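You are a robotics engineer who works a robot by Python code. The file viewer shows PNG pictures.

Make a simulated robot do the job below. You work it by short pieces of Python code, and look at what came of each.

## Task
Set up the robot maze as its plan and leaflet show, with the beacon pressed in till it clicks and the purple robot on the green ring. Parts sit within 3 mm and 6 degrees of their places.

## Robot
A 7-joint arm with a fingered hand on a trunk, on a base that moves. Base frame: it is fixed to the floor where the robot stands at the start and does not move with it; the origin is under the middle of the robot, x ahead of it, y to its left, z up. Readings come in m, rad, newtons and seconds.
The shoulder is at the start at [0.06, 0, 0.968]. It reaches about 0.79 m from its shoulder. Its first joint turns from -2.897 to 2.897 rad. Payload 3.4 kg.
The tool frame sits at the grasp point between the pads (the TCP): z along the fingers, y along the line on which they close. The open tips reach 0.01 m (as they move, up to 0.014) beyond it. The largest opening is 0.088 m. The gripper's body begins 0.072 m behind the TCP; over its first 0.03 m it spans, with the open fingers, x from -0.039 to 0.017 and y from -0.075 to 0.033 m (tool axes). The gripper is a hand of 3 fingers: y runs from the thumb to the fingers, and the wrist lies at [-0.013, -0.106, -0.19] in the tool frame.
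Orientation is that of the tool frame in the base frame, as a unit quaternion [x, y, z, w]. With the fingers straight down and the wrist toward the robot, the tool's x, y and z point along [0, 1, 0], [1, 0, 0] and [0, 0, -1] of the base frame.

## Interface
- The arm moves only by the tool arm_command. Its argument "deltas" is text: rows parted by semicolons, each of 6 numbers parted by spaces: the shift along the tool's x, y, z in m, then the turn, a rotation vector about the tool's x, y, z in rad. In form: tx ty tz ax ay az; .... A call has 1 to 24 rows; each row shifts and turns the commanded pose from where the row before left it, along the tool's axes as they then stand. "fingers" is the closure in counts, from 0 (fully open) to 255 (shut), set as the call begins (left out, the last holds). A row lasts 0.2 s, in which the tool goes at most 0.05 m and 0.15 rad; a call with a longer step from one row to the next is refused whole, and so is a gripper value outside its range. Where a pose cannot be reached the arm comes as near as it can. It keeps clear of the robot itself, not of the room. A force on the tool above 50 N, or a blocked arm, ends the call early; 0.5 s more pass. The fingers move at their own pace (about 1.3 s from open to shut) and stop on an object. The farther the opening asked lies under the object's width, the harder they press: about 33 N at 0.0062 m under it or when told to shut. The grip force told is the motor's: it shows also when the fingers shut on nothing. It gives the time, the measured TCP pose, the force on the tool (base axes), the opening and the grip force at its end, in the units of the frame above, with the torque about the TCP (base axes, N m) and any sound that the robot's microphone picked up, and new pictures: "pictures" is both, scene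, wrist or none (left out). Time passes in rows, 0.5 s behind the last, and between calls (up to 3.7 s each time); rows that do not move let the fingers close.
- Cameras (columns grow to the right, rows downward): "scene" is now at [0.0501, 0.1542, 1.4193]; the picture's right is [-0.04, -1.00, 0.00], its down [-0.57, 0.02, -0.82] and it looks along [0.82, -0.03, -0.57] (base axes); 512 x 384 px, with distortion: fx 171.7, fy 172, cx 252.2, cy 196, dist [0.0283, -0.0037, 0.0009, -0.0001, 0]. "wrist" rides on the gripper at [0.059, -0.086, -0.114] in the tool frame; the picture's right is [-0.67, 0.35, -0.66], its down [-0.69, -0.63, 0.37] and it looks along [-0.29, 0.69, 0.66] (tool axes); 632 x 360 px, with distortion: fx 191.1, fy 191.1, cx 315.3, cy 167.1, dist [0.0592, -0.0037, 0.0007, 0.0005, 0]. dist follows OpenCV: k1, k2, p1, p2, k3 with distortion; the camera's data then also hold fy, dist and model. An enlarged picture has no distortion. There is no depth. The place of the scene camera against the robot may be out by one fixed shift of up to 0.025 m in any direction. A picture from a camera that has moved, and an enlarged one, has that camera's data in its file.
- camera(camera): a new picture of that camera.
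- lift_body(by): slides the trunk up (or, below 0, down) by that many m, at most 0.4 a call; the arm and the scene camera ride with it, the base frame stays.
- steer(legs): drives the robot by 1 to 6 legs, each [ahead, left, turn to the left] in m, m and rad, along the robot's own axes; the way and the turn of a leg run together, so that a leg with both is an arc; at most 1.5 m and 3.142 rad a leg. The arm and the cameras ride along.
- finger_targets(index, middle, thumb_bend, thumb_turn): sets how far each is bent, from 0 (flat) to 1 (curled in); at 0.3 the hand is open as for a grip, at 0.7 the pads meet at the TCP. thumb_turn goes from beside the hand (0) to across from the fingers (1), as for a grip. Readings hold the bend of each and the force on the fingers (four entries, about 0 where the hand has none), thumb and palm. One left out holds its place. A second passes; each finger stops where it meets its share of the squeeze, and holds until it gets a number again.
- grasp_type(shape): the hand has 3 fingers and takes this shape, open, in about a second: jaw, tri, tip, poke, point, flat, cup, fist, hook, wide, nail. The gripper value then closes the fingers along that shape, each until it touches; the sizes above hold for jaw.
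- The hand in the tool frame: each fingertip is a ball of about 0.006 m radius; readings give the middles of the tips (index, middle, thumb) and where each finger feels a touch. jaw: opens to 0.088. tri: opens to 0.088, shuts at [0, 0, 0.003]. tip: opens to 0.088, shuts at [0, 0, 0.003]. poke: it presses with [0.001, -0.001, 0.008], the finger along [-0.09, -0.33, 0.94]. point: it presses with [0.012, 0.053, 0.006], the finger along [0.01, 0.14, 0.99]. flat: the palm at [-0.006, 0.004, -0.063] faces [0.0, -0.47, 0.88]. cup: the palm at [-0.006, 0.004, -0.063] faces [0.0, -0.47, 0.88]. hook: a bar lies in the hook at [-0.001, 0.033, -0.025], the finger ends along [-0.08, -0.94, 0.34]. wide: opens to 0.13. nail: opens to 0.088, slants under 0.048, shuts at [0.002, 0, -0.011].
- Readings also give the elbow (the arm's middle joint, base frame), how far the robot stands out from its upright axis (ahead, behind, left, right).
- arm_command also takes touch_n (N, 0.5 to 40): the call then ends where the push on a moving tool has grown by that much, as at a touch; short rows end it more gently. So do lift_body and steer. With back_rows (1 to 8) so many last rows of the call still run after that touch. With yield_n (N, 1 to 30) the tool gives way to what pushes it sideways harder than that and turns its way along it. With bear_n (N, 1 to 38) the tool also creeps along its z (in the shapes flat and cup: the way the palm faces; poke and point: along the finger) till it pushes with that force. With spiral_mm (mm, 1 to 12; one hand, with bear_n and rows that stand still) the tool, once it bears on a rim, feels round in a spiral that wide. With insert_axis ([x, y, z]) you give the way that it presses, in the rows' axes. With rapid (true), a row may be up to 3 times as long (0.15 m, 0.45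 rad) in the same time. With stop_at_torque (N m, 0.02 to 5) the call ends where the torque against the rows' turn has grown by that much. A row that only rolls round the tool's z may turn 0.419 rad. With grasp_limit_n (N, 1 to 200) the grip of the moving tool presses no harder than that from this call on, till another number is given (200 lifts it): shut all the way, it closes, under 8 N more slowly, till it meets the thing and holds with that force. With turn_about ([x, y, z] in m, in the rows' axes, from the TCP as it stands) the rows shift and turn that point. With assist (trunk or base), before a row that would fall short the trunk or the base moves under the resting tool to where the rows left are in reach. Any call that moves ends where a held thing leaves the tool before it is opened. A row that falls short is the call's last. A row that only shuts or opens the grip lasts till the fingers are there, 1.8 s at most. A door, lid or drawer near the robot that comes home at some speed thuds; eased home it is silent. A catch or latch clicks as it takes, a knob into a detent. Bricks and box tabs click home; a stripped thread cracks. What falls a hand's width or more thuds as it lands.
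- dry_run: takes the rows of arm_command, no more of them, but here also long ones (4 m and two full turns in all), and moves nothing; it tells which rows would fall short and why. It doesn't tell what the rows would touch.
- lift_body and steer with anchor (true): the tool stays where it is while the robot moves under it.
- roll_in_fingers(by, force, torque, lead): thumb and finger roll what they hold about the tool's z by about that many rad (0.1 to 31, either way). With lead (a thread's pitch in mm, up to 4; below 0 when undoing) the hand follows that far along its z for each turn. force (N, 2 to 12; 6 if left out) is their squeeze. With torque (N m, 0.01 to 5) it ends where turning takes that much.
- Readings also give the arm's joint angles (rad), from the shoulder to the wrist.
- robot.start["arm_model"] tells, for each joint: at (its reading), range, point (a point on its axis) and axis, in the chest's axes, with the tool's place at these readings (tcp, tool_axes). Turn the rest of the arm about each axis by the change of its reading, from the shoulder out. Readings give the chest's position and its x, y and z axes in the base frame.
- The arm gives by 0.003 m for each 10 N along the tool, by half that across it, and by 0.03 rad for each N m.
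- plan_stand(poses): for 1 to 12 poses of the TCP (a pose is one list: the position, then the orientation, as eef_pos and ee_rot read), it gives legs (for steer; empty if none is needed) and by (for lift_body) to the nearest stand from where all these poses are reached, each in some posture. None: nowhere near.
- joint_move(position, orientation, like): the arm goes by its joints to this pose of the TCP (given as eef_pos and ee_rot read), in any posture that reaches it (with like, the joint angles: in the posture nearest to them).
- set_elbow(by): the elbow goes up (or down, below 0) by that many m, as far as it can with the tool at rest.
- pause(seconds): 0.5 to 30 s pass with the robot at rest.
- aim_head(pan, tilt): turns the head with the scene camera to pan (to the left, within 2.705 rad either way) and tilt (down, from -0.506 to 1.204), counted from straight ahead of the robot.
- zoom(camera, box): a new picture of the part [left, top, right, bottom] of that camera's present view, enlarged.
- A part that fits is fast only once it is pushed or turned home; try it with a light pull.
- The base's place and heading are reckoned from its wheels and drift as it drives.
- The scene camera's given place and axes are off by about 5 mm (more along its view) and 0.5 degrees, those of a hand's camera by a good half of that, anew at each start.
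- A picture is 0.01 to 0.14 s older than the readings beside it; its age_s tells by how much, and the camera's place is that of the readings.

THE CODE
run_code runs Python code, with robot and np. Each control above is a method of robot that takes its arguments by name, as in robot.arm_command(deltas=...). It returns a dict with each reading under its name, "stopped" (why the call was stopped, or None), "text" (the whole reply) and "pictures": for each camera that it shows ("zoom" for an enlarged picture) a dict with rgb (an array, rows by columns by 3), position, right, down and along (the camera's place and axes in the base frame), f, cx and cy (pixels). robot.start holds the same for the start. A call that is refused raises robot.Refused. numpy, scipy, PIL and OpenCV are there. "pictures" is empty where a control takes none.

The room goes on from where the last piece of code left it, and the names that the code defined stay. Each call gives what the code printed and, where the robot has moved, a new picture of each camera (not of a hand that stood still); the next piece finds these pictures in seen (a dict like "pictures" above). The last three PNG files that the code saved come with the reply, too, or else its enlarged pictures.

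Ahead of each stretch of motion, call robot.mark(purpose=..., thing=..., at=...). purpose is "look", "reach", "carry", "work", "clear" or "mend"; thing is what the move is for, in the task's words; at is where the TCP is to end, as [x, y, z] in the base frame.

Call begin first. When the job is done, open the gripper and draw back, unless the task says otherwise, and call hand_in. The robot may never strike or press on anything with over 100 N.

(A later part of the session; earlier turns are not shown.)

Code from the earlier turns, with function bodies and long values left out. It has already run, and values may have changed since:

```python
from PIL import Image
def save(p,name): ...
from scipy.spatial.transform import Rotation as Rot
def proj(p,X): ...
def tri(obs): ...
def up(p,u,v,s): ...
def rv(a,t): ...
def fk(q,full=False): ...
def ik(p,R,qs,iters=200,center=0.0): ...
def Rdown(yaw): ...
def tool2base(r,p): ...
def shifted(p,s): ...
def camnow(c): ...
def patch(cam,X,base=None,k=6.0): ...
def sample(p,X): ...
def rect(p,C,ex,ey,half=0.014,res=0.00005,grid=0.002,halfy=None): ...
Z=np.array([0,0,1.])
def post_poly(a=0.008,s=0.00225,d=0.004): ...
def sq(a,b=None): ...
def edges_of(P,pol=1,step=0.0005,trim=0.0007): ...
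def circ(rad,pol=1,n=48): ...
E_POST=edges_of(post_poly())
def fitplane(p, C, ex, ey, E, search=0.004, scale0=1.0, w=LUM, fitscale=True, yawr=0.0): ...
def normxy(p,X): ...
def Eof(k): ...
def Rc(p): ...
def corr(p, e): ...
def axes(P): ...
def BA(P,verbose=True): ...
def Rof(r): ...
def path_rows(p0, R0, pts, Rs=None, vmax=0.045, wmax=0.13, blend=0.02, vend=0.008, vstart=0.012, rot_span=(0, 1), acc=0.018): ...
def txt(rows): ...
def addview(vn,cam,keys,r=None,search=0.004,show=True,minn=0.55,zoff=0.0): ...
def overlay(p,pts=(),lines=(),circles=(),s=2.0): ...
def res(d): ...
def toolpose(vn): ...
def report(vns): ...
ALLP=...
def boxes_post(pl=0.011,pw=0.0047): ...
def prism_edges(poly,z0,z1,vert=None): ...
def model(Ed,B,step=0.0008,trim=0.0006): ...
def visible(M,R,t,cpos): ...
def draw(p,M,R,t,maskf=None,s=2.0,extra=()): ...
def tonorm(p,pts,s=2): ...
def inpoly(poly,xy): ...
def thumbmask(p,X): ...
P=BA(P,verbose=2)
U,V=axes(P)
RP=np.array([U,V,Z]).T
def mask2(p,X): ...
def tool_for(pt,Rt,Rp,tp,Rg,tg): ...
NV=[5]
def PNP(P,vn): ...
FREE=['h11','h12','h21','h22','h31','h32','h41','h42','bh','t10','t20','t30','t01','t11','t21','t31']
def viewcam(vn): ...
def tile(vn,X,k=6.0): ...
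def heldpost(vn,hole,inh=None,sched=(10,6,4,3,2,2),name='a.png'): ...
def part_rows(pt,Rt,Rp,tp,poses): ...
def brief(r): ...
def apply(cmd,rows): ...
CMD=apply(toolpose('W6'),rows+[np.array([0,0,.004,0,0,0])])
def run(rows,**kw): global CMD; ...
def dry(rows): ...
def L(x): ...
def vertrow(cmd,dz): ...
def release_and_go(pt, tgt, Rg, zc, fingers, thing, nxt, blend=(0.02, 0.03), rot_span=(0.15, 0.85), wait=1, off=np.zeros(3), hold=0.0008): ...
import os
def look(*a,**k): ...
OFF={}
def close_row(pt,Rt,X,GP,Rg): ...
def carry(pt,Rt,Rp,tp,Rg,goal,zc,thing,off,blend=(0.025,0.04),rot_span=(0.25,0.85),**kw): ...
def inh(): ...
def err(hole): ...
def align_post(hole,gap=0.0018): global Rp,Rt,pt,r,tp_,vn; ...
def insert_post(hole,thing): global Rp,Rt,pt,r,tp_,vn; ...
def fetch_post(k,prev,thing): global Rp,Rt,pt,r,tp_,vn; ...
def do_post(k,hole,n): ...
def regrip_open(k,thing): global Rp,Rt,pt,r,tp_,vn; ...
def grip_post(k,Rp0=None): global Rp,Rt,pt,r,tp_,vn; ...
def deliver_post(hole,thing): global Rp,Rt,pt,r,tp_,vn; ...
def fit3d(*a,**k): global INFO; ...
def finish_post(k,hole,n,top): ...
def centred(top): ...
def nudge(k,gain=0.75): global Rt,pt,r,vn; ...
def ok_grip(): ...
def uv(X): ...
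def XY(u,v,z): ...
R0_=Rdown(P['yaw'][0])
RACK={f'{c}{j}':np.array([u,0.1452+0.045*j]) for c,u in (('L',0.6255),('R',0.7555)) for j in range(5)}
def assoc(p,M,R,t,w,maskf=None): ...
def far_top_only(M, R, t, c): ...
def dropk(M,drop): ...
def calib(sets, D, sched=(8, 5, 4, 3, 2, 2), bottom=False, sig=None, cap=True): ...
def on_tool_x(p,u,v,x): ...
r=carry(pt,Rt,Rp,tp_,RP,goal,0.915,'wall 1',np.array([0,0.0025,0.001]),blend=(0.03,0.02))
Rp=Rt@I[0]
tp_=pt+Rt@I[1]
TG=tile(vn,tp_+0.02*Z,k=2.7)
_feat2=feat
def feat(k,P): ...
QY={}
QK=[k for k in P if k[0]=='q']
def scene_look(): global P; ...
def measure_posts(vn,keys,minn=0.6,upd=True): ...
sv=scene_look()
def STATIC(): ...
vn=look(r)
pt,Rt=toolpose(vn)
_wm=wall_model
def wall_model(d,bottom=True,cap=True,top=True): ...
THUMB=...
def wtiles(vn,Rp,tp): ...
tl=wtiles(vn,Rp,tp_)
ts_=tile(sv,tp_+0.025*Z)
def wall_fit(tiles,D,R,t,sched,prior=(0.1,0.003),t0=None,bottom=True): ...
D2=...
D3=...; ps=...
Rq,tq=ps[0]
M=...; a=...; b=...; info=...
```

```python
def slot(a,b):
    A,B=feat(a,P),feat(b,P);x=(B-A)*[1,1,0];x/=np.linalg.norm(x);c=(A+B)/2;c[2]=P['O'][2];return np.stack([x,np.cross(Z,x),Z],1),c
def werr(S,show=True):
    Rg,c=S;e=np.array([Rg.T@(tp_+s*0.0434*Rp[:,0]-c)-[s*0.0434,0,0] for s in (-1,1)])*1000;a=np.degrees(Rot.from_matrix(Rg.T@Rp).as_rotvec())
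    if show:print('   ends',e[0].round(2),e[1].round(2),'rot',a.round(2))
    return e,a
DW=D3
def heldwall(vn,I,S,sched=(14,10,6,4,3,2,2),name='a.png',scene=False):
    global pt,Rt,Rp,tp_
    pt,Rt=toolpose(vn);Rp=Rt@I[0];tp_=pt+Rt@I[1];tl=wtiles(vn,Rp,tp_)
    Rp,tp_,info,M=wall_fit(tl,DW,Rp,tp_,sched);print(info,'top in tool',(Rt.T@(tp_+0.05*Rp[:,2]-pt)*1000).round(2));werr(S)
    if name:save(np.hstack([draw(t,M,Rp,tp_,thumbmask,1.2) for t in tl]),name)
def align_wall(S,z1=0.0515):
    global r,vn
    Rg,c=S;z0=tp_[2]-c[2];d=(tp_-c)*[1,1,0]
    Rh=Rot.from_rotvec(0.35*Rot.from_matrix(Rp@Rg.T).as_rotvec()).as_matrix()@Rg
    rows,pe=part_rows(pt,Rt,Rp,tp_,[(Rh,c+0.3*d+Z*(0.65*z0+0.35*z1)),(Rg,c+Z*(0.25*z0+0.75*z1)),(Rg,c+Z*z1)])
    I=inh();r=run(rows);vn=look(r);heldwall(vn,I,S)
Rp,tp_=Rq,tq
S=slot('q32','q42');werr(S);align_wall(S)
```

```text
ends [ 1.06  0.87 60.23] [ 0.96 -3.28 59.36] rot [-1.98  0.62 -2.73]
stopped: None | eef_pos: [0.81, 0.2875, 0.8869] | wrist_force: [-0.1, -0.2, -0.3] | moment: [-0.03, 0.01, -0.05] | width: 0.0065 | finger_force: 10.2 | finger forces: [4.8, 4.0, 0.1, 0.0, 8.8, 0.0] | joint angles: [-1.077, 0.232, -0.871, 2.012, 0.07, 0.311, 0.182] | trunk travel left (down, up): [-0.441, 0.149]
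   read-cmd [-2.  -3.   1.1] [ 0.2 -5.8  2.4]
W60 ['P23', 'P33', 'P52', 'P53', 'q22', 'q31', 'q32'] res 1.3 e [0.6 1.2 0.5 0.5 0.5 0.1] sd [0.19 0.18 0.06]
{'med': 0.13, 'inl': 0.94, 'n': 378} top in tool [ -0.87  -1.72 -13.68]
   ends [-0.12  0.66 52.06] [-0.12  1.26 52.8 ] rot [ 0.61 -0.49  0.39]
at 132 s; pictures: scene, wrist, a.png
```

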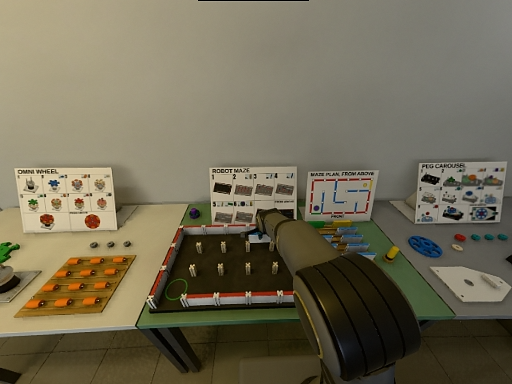

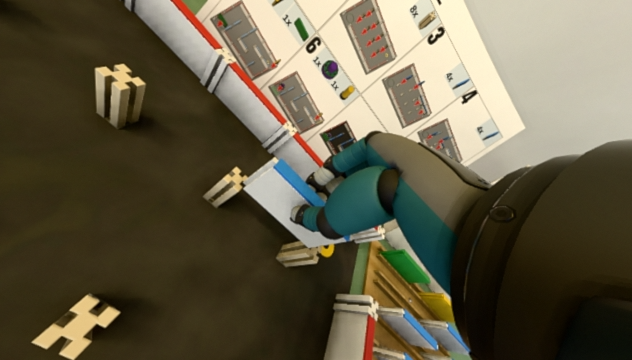

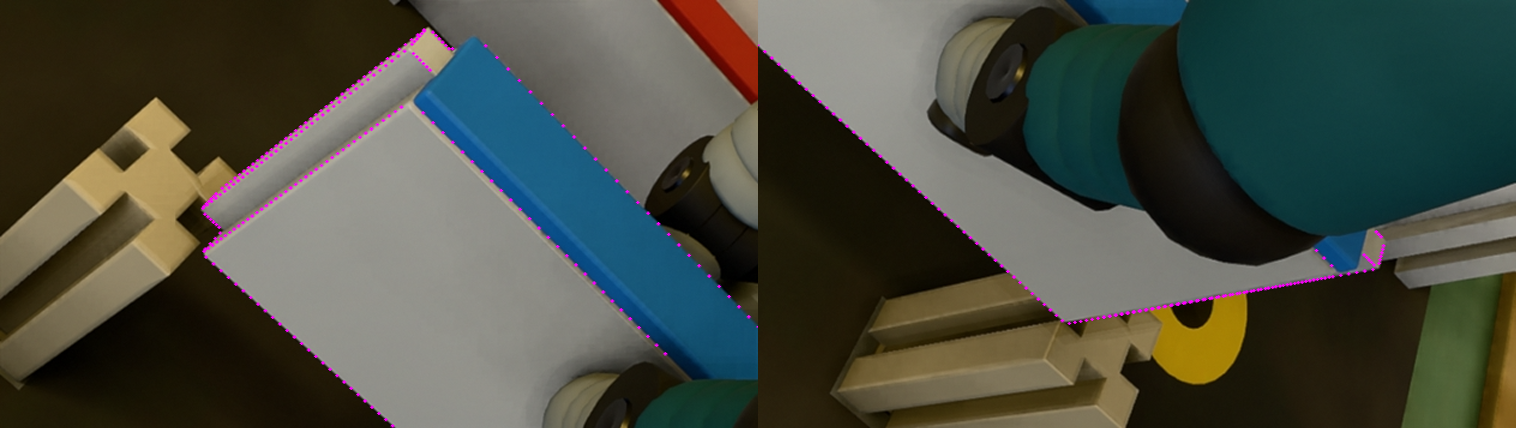

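```python
def start_wall(S,thing,zs_=(0.0505,0.048,0.045,0.042),gain=0.85):
    global r,vn
    Rg,c=S;d=(tp_-c)*[1,1,0]*(1-gain)
    Rh=Rot.from_rotvec((1-gain)*Rot.from_matrix(Rp@Rg.T).as_rotvec()).as_matrix()@Rg
    rows,pe=part_rows(pt,Rt,Rp,tp_,[(Rh,c+d+Z*z) for z in zs_])
    robot.mark(purpose='work',thing=thing,at=L(pe-Z*zs_[-1]))
    I=inh();r=run(rows,touch_n=3);vn=look(r);heldwall(vn,I,S)
start_wall(S,'wall 1')
```

```text
stopped: None | eef_pos: [0.8097, 0.2881, 0.8762] | wrist_force: [0.4, 0.2, 0.5] | moment: [-0.03, -0.02, 0.0] | width: 0.0065 | finger_force: 10.0 | finger forces: [4.9, 3.8, 0.1, 0.0, 8.8, 0.0] | joint angles: [-1.026, 0.257, -0.824, 2.016, 0.117, 0.298, 0.15] | trunk travel left (down, up): [-0.441, 0.149]
   read-cmd [-1.8 -1.9  0.9] [-1.3  1.1  1.1]
W61 ['P23', 'P33', 'P52', 'P53', 'q22', 'q31', 'q32'] res 1.1 e [-0.7  1.   0.5  1.3  0.   0.5] sd [0.18 0.16 0.06]
{'med': 0.15, 'inl': 0.84, 'n': 362} top in tool [ -0.86  -1.76 -13.72]
   ends [-0.54 -0.05 41.25] [-0.54 -0.08 41.41] rot [-0.24 -0.11 -0.02]
at 134 s; pictures: scene, wrist, a.png
```

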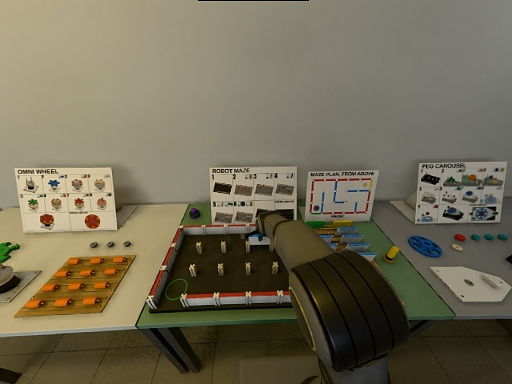

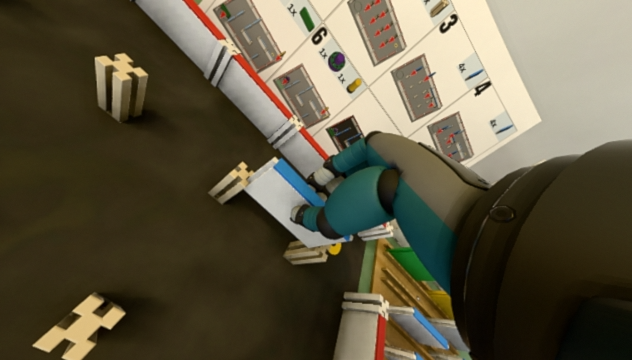

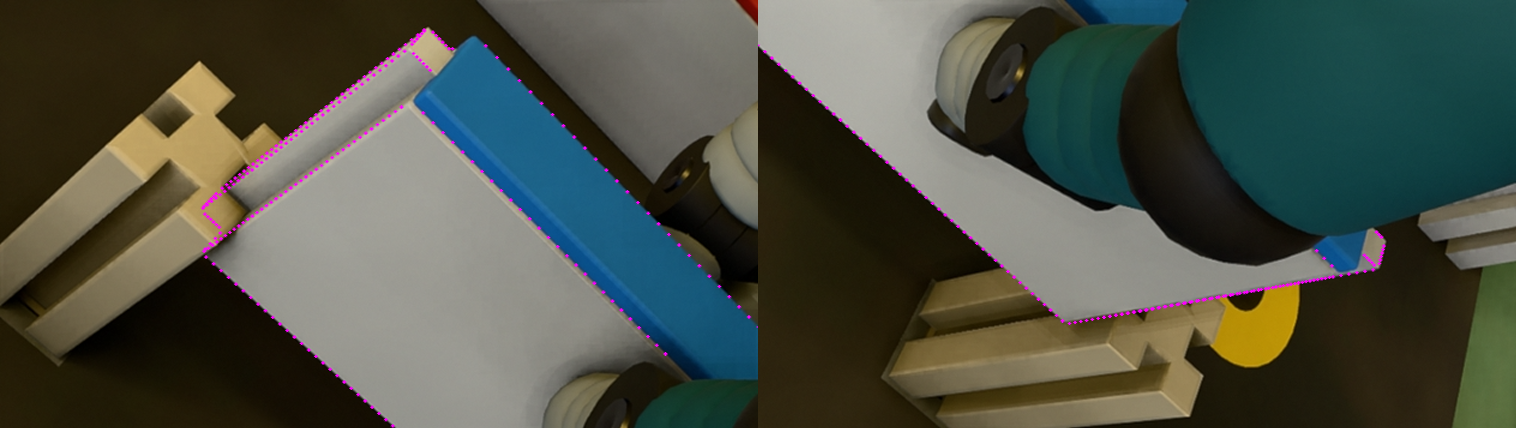

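```python
def sink_wall(S,thing):
    global r,vn
    Rg,c=S;z0=tp_[2]-c[2];d=(tp_-c)*[1,1,0]*0.3
    rows,pe=part_rows(pt,Rt,Rp,tp_,[(Rg,c+d+Z*z) for z in list(np.linspace(z0,0.002,7)[1:])+[-0.0025]])
    I=inh();r=run(rows,touch_n=7);vn=look(r);heldwall(vn,I,S,sched=(8,6,4,3,2,2))
sink_wall(S,'wall 1')
```

```text
stopped: stopped in row 7: the force on the tool changed by as much as was asked; the commanded pose now lies on the row's line, as far along as the tool got | eef_pos: [0.8105, 0.2885, 0.8348] | wrist_force: [-1.0, 0.1, 2.0] | moment: [-0.02, -0.01, 0.01] | width: 0.0069 | finger_force: 10.5 | finger forces: [5.2, 4.1, 0.0, 0.0, 10.0, 0.1] | joint angles: [-0.866, 0.33, -0.654, 2.058, 0.227, 0.161, 0.065] | trunk travel left (down, up): [-0.441, 0.149] | stopped in row 7: the force on the tool changed by as much as was asked; the commanded pose now lies on the row's line, as far along as the tool got
   read-cmd [-1.1 -1.1  3.3] [5.1 0.5 0.9]
W62 ['P23', 'P33', 'P52', 'q32'] res 0.9 e [ 2.9  2.9 -0.2  0.1 -0.8  1.8] sd [0.3  0.19 0.1 ]
{'med': 0.24, 'inl': 0.75, 'n': 319} top in tool [ -0.8   -1.65 -13.69]
   ends [-0.67  0.57  0.19] [-0.67  0.66 -0.11] rot [-0.1   0.19  0.06]
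at 136 s; pictures: scene, wrist, a.png
```

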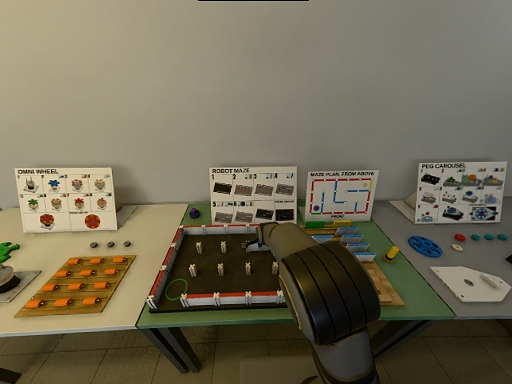

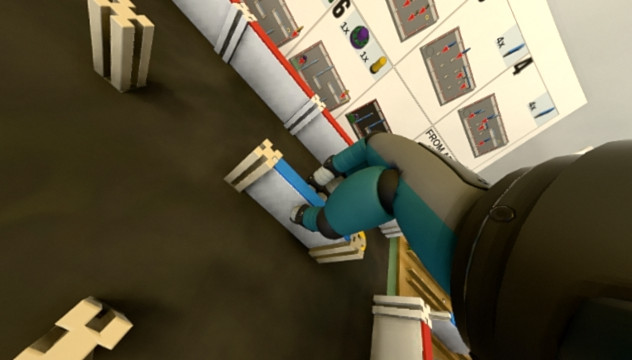

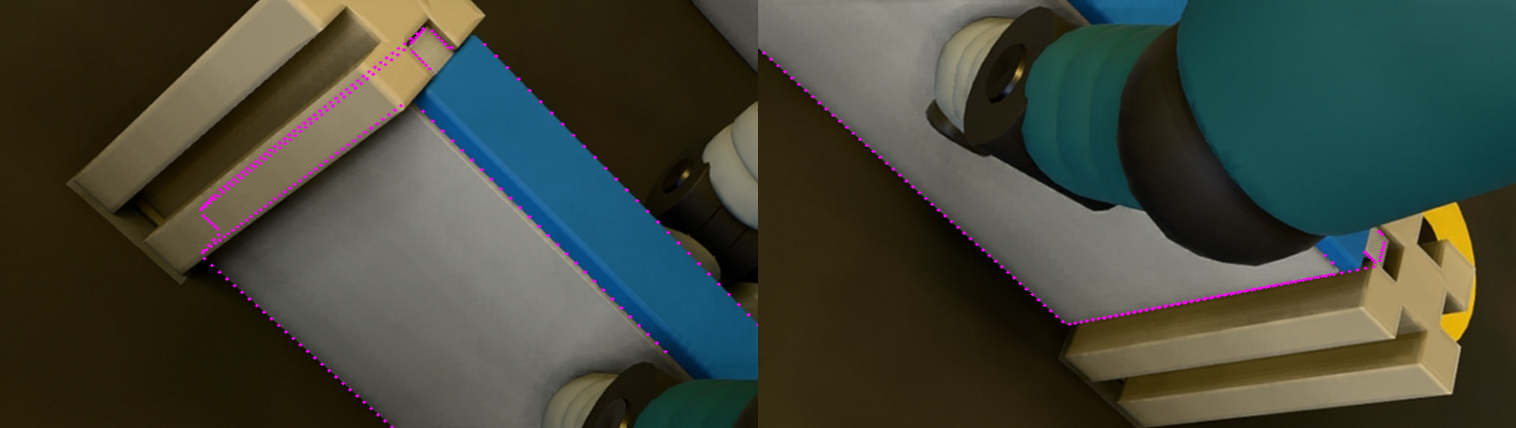

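```python
def fix_cmd(r):
    global CMD
    if r['stopped']:
        p=CMD[0].copy();p[2]=max(p[2],r['eef_pos'][2]-0.0013);CMD=(p,CMD[1])
fix_cmd(r)
_run=run
def run(rows,**kw):
    r=_run(rows,**kw);fix_cmd(r);return r
OFF['rack']=np.array([-0.0005,0.0035,0.0015]);OFF['mazew']=np.array([0.0008,0.0036,0.0010])
GW=np.array([-0.001,-0.002,-0.012])
def fetch_wall(k,prev,thing,rot_span=(0.12,0.88),zc=0.886,op=192):
    global pt,Rt,Rp,tp_,r,vn
    top=XY(*RACK[k],0.0377);tgt=top-R0_@GW
    r0,rows,ps=release_and_go(pt,tgt,R0_,zc,op,prev,thing,off=OFF['rack'],blend=(0.02,0.025),rot_span=rot_span,hold=-0.0005)
    dry(r0+rows)
    robot.mark(purpose='clear',thing=prev,at=L(pt));r=run(r0,fingers=op)
    robot.mark(purpose='reach',thing=thing,at=L(tgt));r=run(rows)
    vn=look(r,keys=['P52','P53','P51','P43','bh']);pt,Rt=toolpose(vn)
    Rp=RP.copy();tp_=top-0.05*Z;tl=wtiles(vn,Rp,tp_)
    Rp,tp_,info,M=wall_fit(tl,DW,Rp,tp_,(30,20,14,10,6,4,3),prior=(0.01,0.001),bottom=False)
    e=Rt.T@(tp_+0.05*Rp[:,2]-pt);print(info,'wall top in tool',(e*1000).round(1),'map',(Rt.T@(top-pt)*1000).round(1),'cmd-vis',((CMD[0]-pt)*1000).round(1))
    save(np.hstack([draw(t,M,Rp,tp_,thumbmask,1.2) for t in tl]),'a.png')
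    return Rt.T@(top-pt)
def grip_wall(force=10):
    global r
    r=run([np.zeros(6)],fingers=255,grasp_limit_n=force);print(r['fingertips'])
    return r['finger forces'][0]>0.8 and r['finger forces'][1]>0.8 and 0.003<r['width']<0.012
def bring_wall(S,thing,rot_span=(0.3,0.95),zc=0.915):
    global r,vn,Rp,tp_
    # once free, the wall lines up with the two fingertips
    ft=r['fingertips'];Rn=Rt@R0_.T@RP;Rp=Rn;tp_=pt+Rt@np.array([(Rt.T@(tp_-pt))[0],-0.002,0.0372]);I=inh()
    r=carry(pt,Rt,Rp,tp_,S[0],S[1]+Z*0.058,zc,thing,OFF['mazew'],blend=(0.03,0.02),rot_span=rot_span);print(r['fingertips'])
    vn=look(r);heldwall(vn,I,S,sched=(45,35,28,20,14,10,6,4,3,2,2));print('cmd-vis',((CMD[0]-pt)*1000).round(1))
e=fetch_wall('L2','wall 1','wall 2')
if abs(e[1]-GW[1])<0.003 and abs(e[0])<0.004 and grip_wall():
    S=slot('q42','P52');bring_wall(S,'wall 2')
```

```text
stopped: None | eef_pos: [0.8104, 0.2888, 0.8341] | wrist_force: [-0.2, -0.1, 0.9] | mean force: [-0.12, 0.07, 0.6] | moment: [0.01, 0.0, 0.04] | width: 0.0218 | finger_force: 0.1 | finger forces: [0.0, 0.1, 0.0, 0.0, 0.0, 0.1] | joint angles: [-0.869, 0.332, -0.658, 2.061, 0.227, 0.157, 0.066] | trunk travel left (down, up): [-0.441, 0.149]
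   read-cmd [-1.2 -0.8  0.6] [ 3.9 -1.2  0.9]
stopped: None | eef_pos: [0.9234, 0.0328, 0.8236] | wrist_force: [-0.3, 0.2, -0.9] | moment: [0.01, 0.0, 0.01] | width: 0.0217 | finger_force: 0.1 | finger forces: [0.0, 0.0, 0.1, 0.0, 0.0, 0.1] | joint angles: [0.126, 0.522, -0.382, 1.758, 1.059, 0.492, -1.26] | trunk travel left (down, up): [-0.441, 0.149]
   read-cmd [ 2.4 -2.2 -0.2] [ 3.2 -2.4  1.5]
W63 ['P52', 'P53', 'bh'] res 0.1 e [-0.4  1.6  0.9  1.1 -0.2  1.9] sd [0.27 0.19 0.19]
{'med': 0.28, 'inl': 0.6, 'n': 210} wall top in tool [ -0.   -3.6 -13.2] map [  0.1  -3.8 -12.6] cmd-vis [-2.5  4.   2.1]
stopped: None | eef_pos: [0.923, 0.0333, 0.8241] | wrist_force: [0.0, 0.0, -0.5] | mean force: [-0.04, 0.25, -0.08] | moment: [-0.01, -0.01, 0.05] | width: 0.0053 | finger_force: 10.3 | finger forces: [4.9, 4.1, 0.0, 0.0, 9.1, 0.0] | joint angles: [0.124, 0.52, -0.382, 1.759, 1.058, 0.492, -1.257] | trunk travel left (down, up): [-0.441, 0.149]
   read-cmd [ 2.  -1.7  0.3] [ 3.2 -2.4  1.5]
[[0.005, 0.0093, 0.0027], [-0.0087, 0.0092, 0.004], [-0.0003, -0.0094, 0.0022]]
stopped: None | eef_pos: [0.8397, 0.1923, 0.8928] | wrist_force: [0.3, 0.1, -0.5] | moment: [0.03, 0.02, -0.03] | width: 0.0046 | finger_force: 10.2 | finger forces: [5.6, 3.6, 0.0, 0.1, 9.3, 0.0] | joint angles: [-0.529, 0.14, -0.564, 2.023, 0.218, 0.361, -0.18] | trunk travel left (down, up): [-0.441, 0.149]
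   read-cmd [-0.8 -0.5 -0. ] [1.2 1.6 1. ]
[[0.005, 0.0093, 0.0027], [-0.0087, 0.0092, 0.004], [-0.0003, -0.0089, 0.0033]]
W64 ['P33', 'P43', 'q32', 'q41', 'q42'] res 3.2 e [ 0.8  3.1  1.   1.8 -0.5  0.1] sd [0.28 0.35 0.15]
{'med': 0.22, 'inl': 0.84, 'n': 366} top in tool [-0.44 -1.3  -4.92]
   ends [-1.26  1.12 50.19] [-1.28 -0.76 49.02] rot [-2.74  0.8  -1.22]
cmd-vis [-0.8  2.5  1.6]
at 145 s; pictures: scene, wrist, a.png
```

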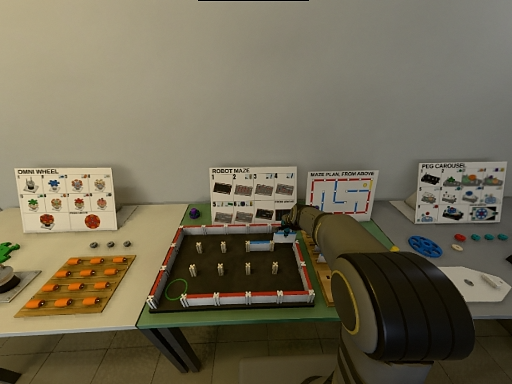

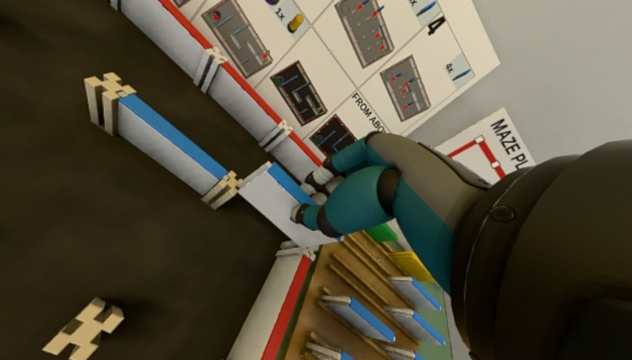

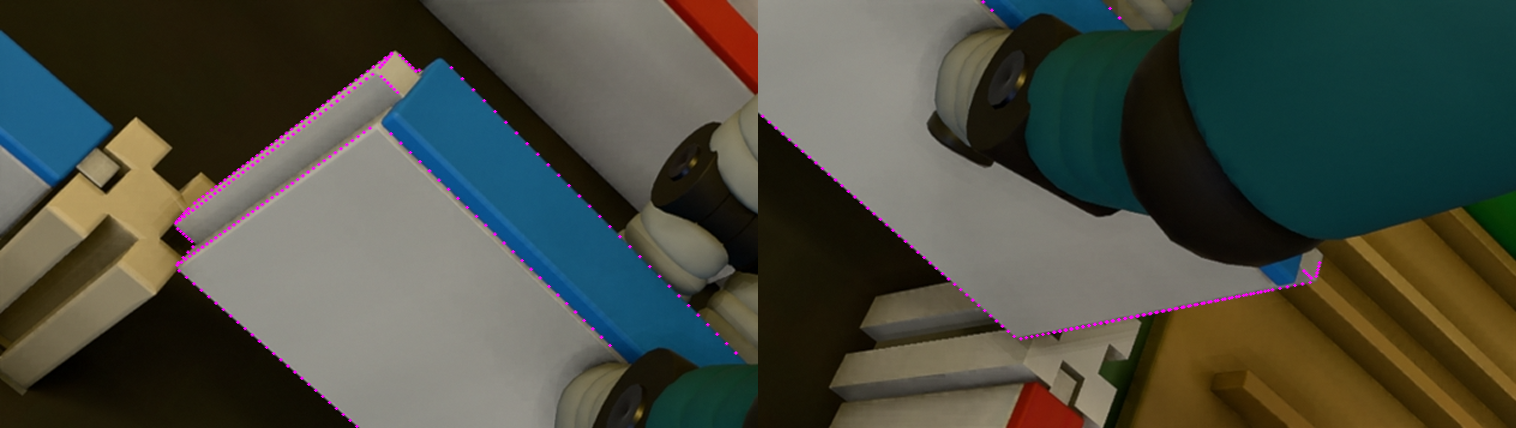

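```python
sv=scene_look();measure_posts(sv,['q32','q42','q41','q31'],minn=0.5)
I=inh();vn=look(r);measure_posts(vn,['q32','q42','q41'],upd=False)
S=slot('q42','P52');heldwall(vn,I,S)
a,b,info,M=wall_fit(wtiles(vn,Rp,tp_)+[tile(sv,tp_+0.025*Z)],DW,Rp,tp_,(4,3,2,2));print(info,np.degrees(Rot.from_matrix(RP.T@a).as_rotvec()),uv(b)*1000,uv(tp_)*1000)
t=tile(sv,tp_+0.02*Z);Image.fromarray(t['rgb']).resize((1280,960),Image.LANCZOS).save('b.png')
```

```text
S65 ['P00', 'P01', 'P02', 'P03', 'P10', 'P20', 'P30', 'P33', 'P40', 'P50', 'P51'] res 0.7 e [-0.5 -0.2  0.2  0.1  0.   0.1] sd [0.57 0.55 0.3 ]
S65 q32 [-0.37  0.12] 0.0 0.66 
S65 q42 [-0.55  0.16] -0.2 0.67 
S65 q41 [-0.32  0.12] -0.2 0.82 
S65 q31 [-0.22 -0.06] -0.2 0.79 
W66 ['P33', 'P43', 'q32', 'q41', 'q42'] res 1.0 e [ 0.1  3.7  0.8  1.6 -0.7  0.1] sd [0.26 0.29 0.15]
W66 q32 [-0.34  0.19] 0.1 0.84 
W66 q42 [-0.44  0.13] 0.0 0.85 
W66 q41 [-0.36  0.11] -0.1 0.89 
{'med': 0.2, 'inl': 0.86, 'n': 372} top in tool [-0.43 -1.34 -4.97]
   ends [-1.05  1.04 50.2 ] [-1.08 -0.84 49.14] rot [-2.74  0.73 -1.23]
{'med': 0.19, 'inl': 0.87, 'n': 806} [-2.7269  0.7283 -1.2894] [449.258  200.4297  49.7399] [449.2732 200.4536  49.6693]
at 145 s; pictures: a.png, b.png
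```

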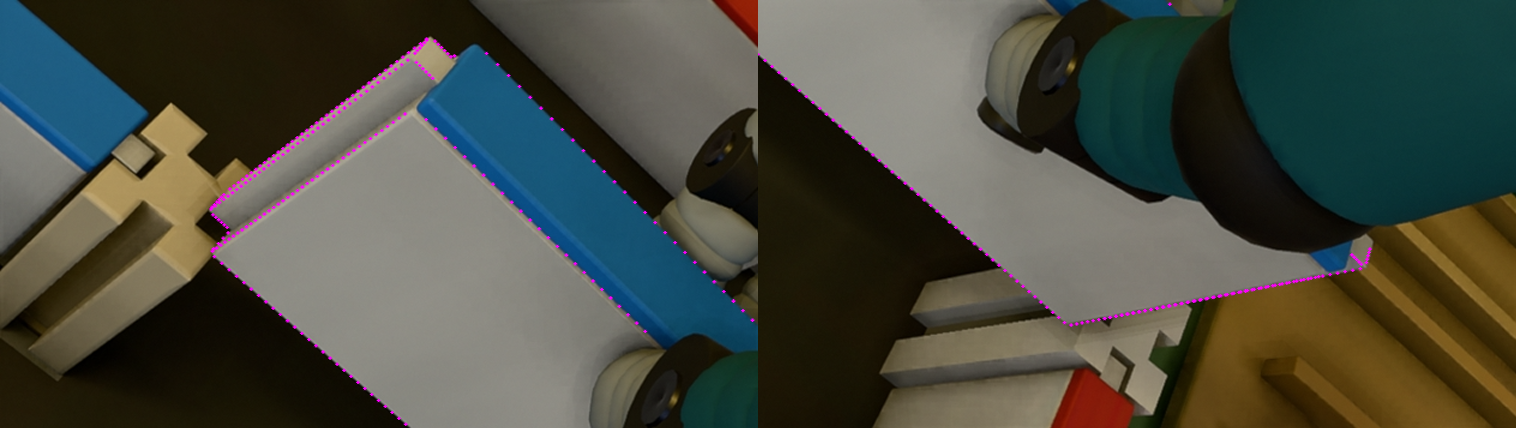

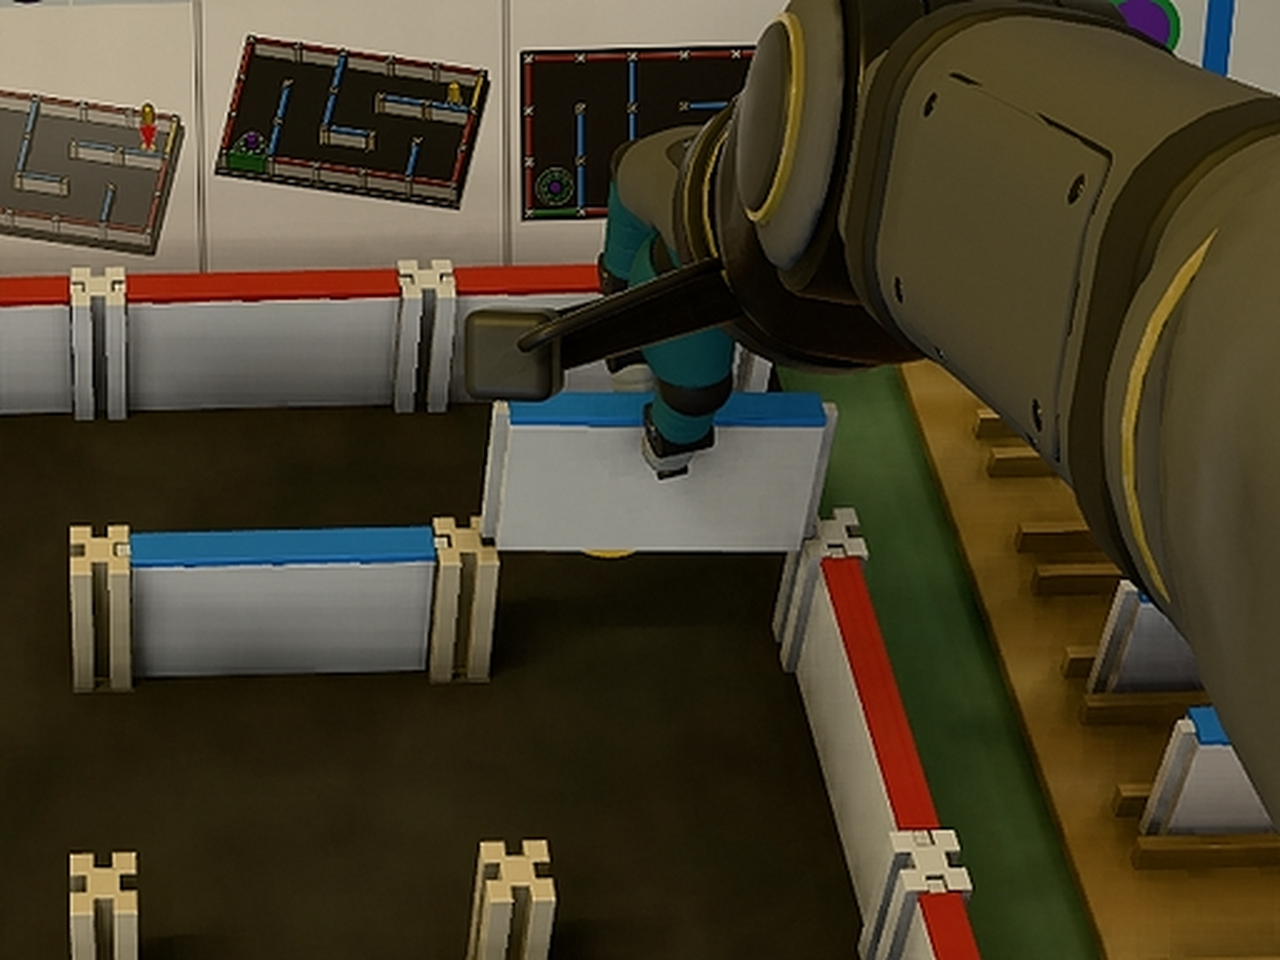

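```python
def align_flat(S,z1=0.0510,gain=0.9):
    global r,vn
    Rg,c=S;d=(tp_-c)*[1,1,0];w=Rot.from_matrix(Rp@Rg.T).as_rotvec()
    rows,pe=part_rows(pt,Rt,Rp,tp_,[(Rot.from_rotvec(f*w).as_matrix()@Rg,c+f*d+Z*z1) for f in (0.5,1-gain)])
    I=inh();r=run(rows);vn=look(r);heldwall(vn,I,S)
def near(S,lat=1.4,ln=1.0,ang=1.0):
    e,a=werr(S,False);return np.abs(e[:,1]).max()<lat and np.abs(e[:,0]).max()<ln and np.abs(a).max()<ang
def entered(S):
    e,a=werr(S,False);return e[:,2].max()<45 and np.abs(e[:,1]).max()<1.2
def seated(S):
    e,a=werr(S,False);return np.abs(e[:,2]).max()<1.0 and np.abs(e[:,:2]).max()<1.6
align_flat(S)
if near(S):
    start_wall(S,'wall 2')
    if entered(S):sink_wall(S,'wall 2');print('SEATED',seated(S))
```

```text
stopped: None | eef_pos: [0.8364, 0.1912, 0.8958] | wrist_force: [0.1, 0.1, -0.6] | moment: [0.01, -0.02, 0.01] | width: 0.0041 | finger_force: 9.9 | finger forces: [5.7, 3.4, 0.1, 0.0, 9.1, 0.1] | joint angles: [-0.538, 0.101, -0.565, 2.072, 0.195, 0.3, -0.188] | trunk travel left (down, up): [-0.441, 0.149]
   read-cmd [-2.2 -0.7  1.5] [ 3.9  1.  -1. ]
W67 ['P33', 'P43', 'q32', 'q41', 'q42'] res 4.1 e [ 0.7  3.2  1.4 -0.  -0.9 -0.1] sd [0.27 0.37 0.16]
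{'med': 0.23, 'inl': 0.86, 'n': 380} top in tool [-0.15 -1.95 -5.2 ]
   ends [ 1.5   2.37 51.52] [ 1.38 -1.86 53.49] rot [ 1.43 -1.34 -2.78]
at 146 s; pictures: scene, wrist, a.png
```

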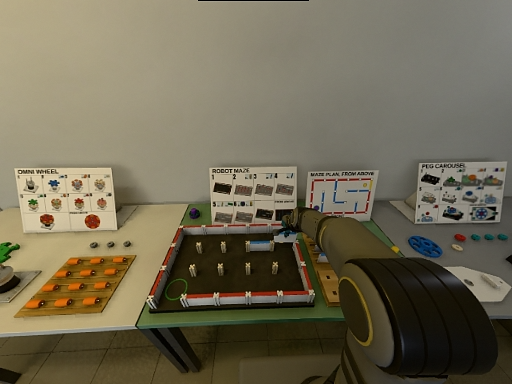

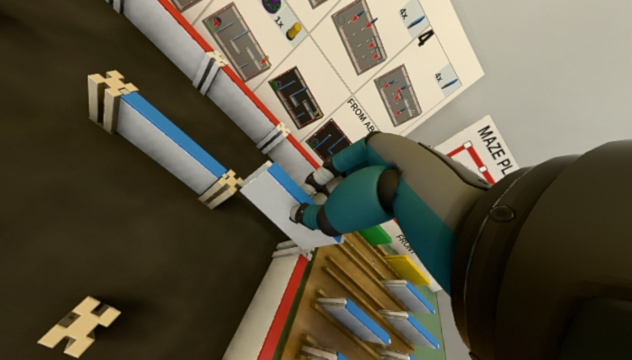

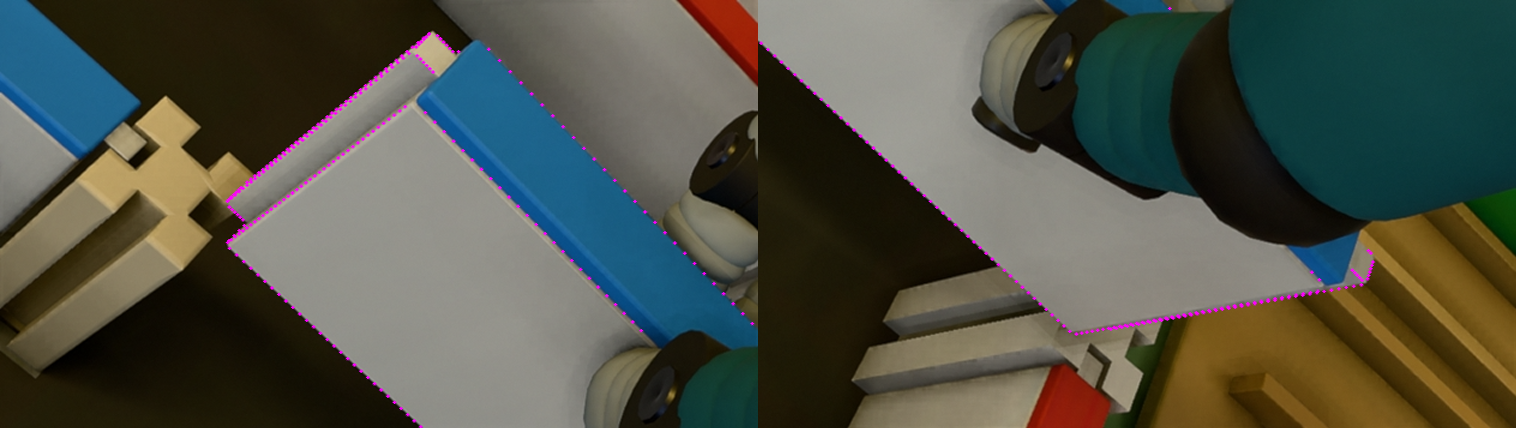

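```python
sv=scene_look();measure_posts(sv,['q32','q42','q41'],minn=0.5)
I=inh();vn=look(r);measure_posts(vn,['q32','q42','q41'],upd=False)
S=slot('q42','P52');heldwall(vn,I,S);print(r['fingertips'])
align_flat(S,0.0512);print(r['fingertips'])
if near(S):
    start_wall(S,'wall 2')
    if entered(S):sink_wall(S,'wall 2');print('SEATED',seated(S))
```

```text
S68 ['P00', 'P01', 'P02', 'P03', 'P10', 'P20', 'P30', 'P33', 'P40', 'P50', 'P51'] res 0.7 e [-0.5 -0.2  0.2  0.1  0.1  0.1] sd [0.57 0.55 0.3 ]
S68 q32 [-0.38  0.13] 0.0 0.72 
S68 q42 [-0.06  0.06] -0.2 0.74 
S68 q41 [-0.32  0.12] -0.1 0.81 
W69 ['P33', 'P43', 'q32', 'q41', 'q42'] res 1.1 e [ 0.9  2.9  1.5  0.1 -0.9 -0.1] sd [0.25 0.29 0.14]
W69 q32 [-0.35  0.21] 0.1 0.85 
W69 q42 [0.   0.12] 0.0 0.8 
W69 q41 [-0.36  0.12] -0.1 0.99 
{'med': 0.23, 'inl': 0.87, 'n': 377} top in tool [-0.17 -1.87 -5.1 ]
   ends [ 1.33  2.49 51.46] [ 1.2  -1.82 53.41] rot [ 1.4  -1.32 -2.83]
[[0.005, 0.0093, 0.0027], [-0.0084, 0.0079, 0.0035], [0.0, -0.0092, 0.0033]]
stopped: None | eef_pos: [0.8377, 0.192, 0.8952] | wrist_force: [-0.6, -0.3, -0.1] | moment: [-0.01, -0.01, 0.01] | width: 0.0041 | finger_force: 10.0 | finger forces: [5.7, 3.4, 0.0, 0.0, 9.1, 0.0] | joint angles: [-0.459, 0.115, -0.513, 2.047, 0.358, 0.346, -0.38] | trunk travel left (down, up): [-0.441, 0.149]
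   read-cmd [-1.5 -0.3  2.2] [ 2.4 -1.   1.9]
W70 ['P33', 'P43', 'q32', 'q41', 'q42'] res 0.7 e [-0.9  1.8  0.3  0.6  0.5 -0. ] sd [0.26 0.29 0.14]
{'med': 0.24, 'inl': 0.87, 'n': 378} top in tool [-0.15 -1.92 -5.11]
   ends [-0.23  0.95 51.98] [-0.24 -0.15 52.35] rot [ 0.45 -0.25 -0.73]
[[0.005, 0.0093, 0.0027], [-0.0084, 0.0079, 0.0035], [0.0, -0.0092, 0.0033]]
stopped: stopped in row 4: the force on the tool changed by as much as was asked; the commanded pose now lies on the row's line, as far along as the tool got | eef_pos: [0.838, 0.1917, 0.8927] | wrist_force: [-0.7, 1.7, 1.8] | moment: [0.04, 0.01, 0.01] | width: 0.0042 | finger_force: 10.0 | finger forces: [5.9, 4.0, 0.0, 0.0, 9.9, 0.1] | joint angles: [-0.431, 0.127, -0.496, 2.042, 0.414, 0.356, -0.442] | trunk travel left (down, up): [-0.441, 0.149] | stopped in row 4: the force on the tool changed by as much as was asked; the commanded pose now lies on the row's line, as far along as the tool got
   read-cmd [-1.2 -0.3  9.8] [ 4.7  0.8 -1.5]
W71 ['P33', 'P43', 'q32', 'q41', 'q42'] res 5.2 e [ 4.2  2.6  2.7 -0.6  1.3  1.1] sd [0.32 0.41 0.17]
{'med': 0.17, 'inl': 0.9, 'n': 384} top in tool [ 0.45 -2.13 -5.31]
   ends [ 0.45  2.18 48.28] [ 0.4  -0.64 49.26] rot [ 1.51 -0.67 -1.85]
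at 148 s; pictures: scene, wrist, a.png
```

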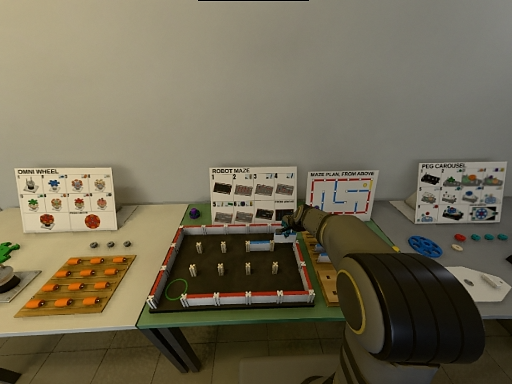

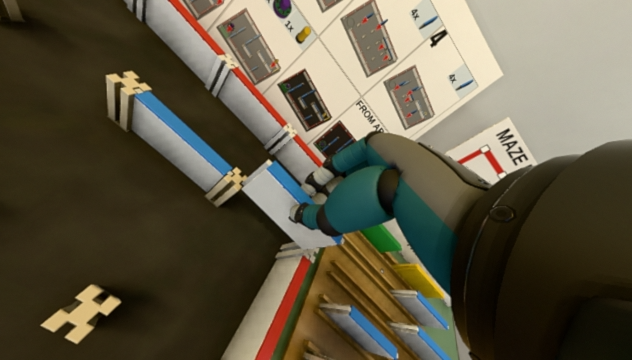

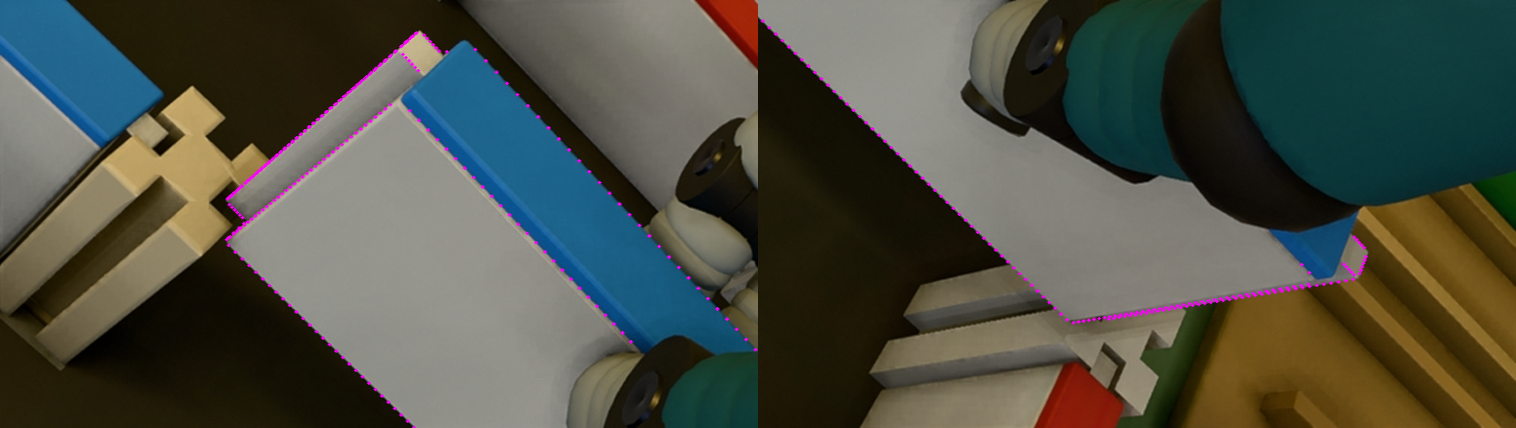

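```python
robot.mark(purpose='mend',thing='wall 2',at=L(pt+Z*0.003))
I=inh();r=run([vertrow(CMD,0.0035)],fingers=255,grasp_limit_n=18);print(r['fingertips'])
sv=scene_look();measure_posts(sv,['q32','q42','q41'],minn=0.5)
vn=look(r);measure_posts(vn,['q42'],upd=False)
S=slot('q42','P52');heldwall(vn,I,S)
```

```text
stopped: None | eef_pos: [0.8383, 0.1921, 0.8945] | wrist_force: [-0.2, 0.1, -0.6] | moment: [-0.03, 0.02, 0.03] | width: 0.0049 | finger_force: 18.1 | finger forces: [11.0, 6.4, 0.0, 0.0, 17.3, 0.0] | joint angles: [-0.438, 0.12, -0.501, 2.04, 0.394, 0.363, -0.422] | trunk travel left (down, up): [-0.441, 0.149]
   read-cmd [-0.9  0.1 -0.4] [ 4.7  0.8 -1.5]
[[0.0028, 0.0079, 0.0027], [-0.0081, 0.0079, 0.0028], [0.0002, -0.0092, 0.0018]]
S72 ['P00', 'P01', 'P02', 'P10', 'P20', 'P30', 'P33', 'P40', 'P50', 'P51'] res 0.7 e [-0.4 -0.2  0.3  0.2  0.   0. ] sd [0.61 0.59 0.32]
S72 q32 [-0.37  0.17] 0.3 0.73 
S72 q42 [-0.05  0.03] -0.2 0.7 
S72 q41 [-0.32  0.12] -0.1 0.85 
W73 ['P33', 'P43', 'q32', 'q41', 'q42'] res 0.9 e [ 0.1  3.5 -0.5  0.8  0.2  1. ] sd [0.27 0.29 0.14]
W73 q42 [0.04 0.07] -0.2 0.83 
{'med': 0.25, 'inl': 0.76, 'n': 380} top in tool [-0.34 -1.77 -5.42]
   ends [ 0.13  0.88 52.08] [ 0.11 -0.76 51.96] rot [ 0.42  0.08 -1.08]
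at 148 s; pictures: scene, wrist, a.png
```

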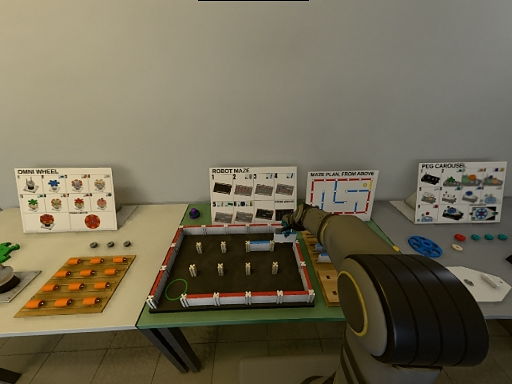

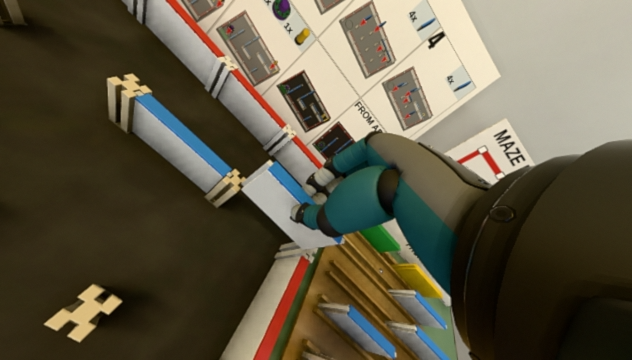

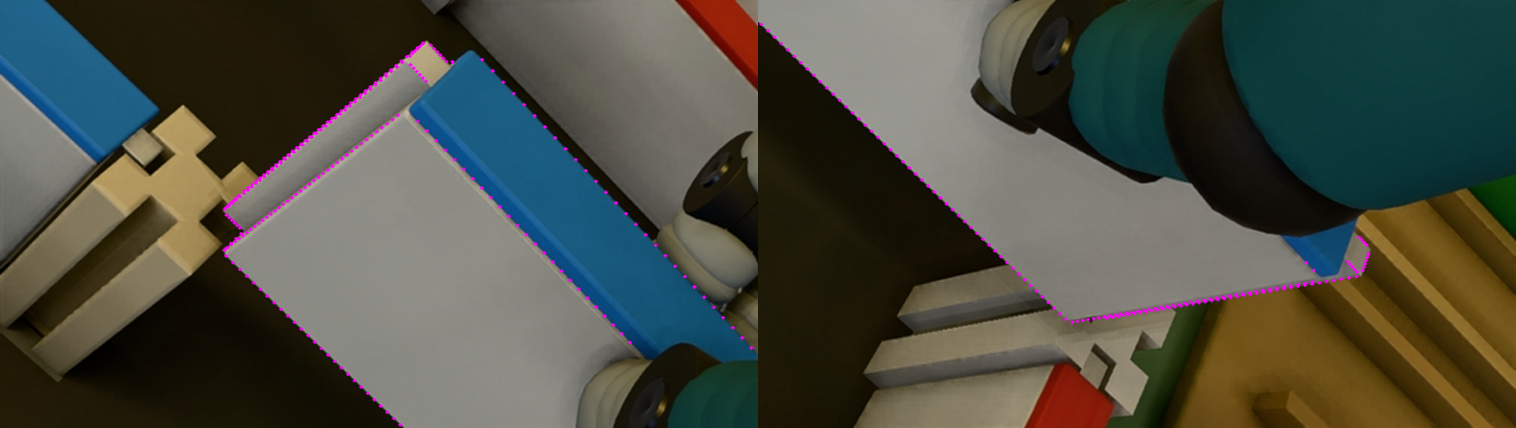

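```python
def trim(S,z1,gain=1.0):
    global r,vn
    Rg,c=S;d=(tp_-c)*[1,1,0];w=Rot.from_matrix(Rp@Rg.T).as_rotvec();f=1-gain
    rows,pe=part_rows(pt,Rt,Rp,tp_,[(Rot.from_rotvec(f*w).as_matrix()@Rg,c+f*d+Z*z1)])
    I=inh();r=run(rows);vn=look(r);heldwall(vn,I,S)
robot.mark(purpose='work',thing='wall 2',at=L(pt-Z*0.052))
trim(S,0.0505)
if near(S,0.55,0.6,1.0):
    start_wall(S,'wall 2',zs_=(0.0485,0.046,0.043),gain=0.7)
    if entered(S):sink_wall(S,'wall 2');print('SEATED',seated(S))
```

```text
stopped: None | eef_pos: [0.8381, 0.1891, 0.8941] | wrist_force: [-0.3, -0.4, -0.7] | moment: [0.0, 0.0, -0.05] | width: 0.0044 | finger_force: 17.5 | finger forces: [11.9, 7.1, 0.0, 0.0, 17.6, 0.0] | joint angles: [-0.429, 0.129, -0.496, 2.03, 0.407, 0.375, -0.45] | trunk travel left (down, up): [-0.441, 0.149]
   read-cmd [-1.3 -3.2  0.7] [-4.7  0.3 -0.4]
W74 ['P33', 'P43', 'q32', 'q41', 'q42'] res 0.9 e [ 0.9  3.4  1.6  0.7 -0.3  0.3] sd [0.27 0.29 0.14]
{'med': 0.21, 'inl': 0.97, 'n': 346} top in tool [-1.11 -2.06 -5.37]
   ends [ 2.67  4.01 50.04] [ 2.34 -3.29 51.56] rot [ 0.26 -1.02 -4.82]
at 149 s; pictures: scene, wrist, a.png
```

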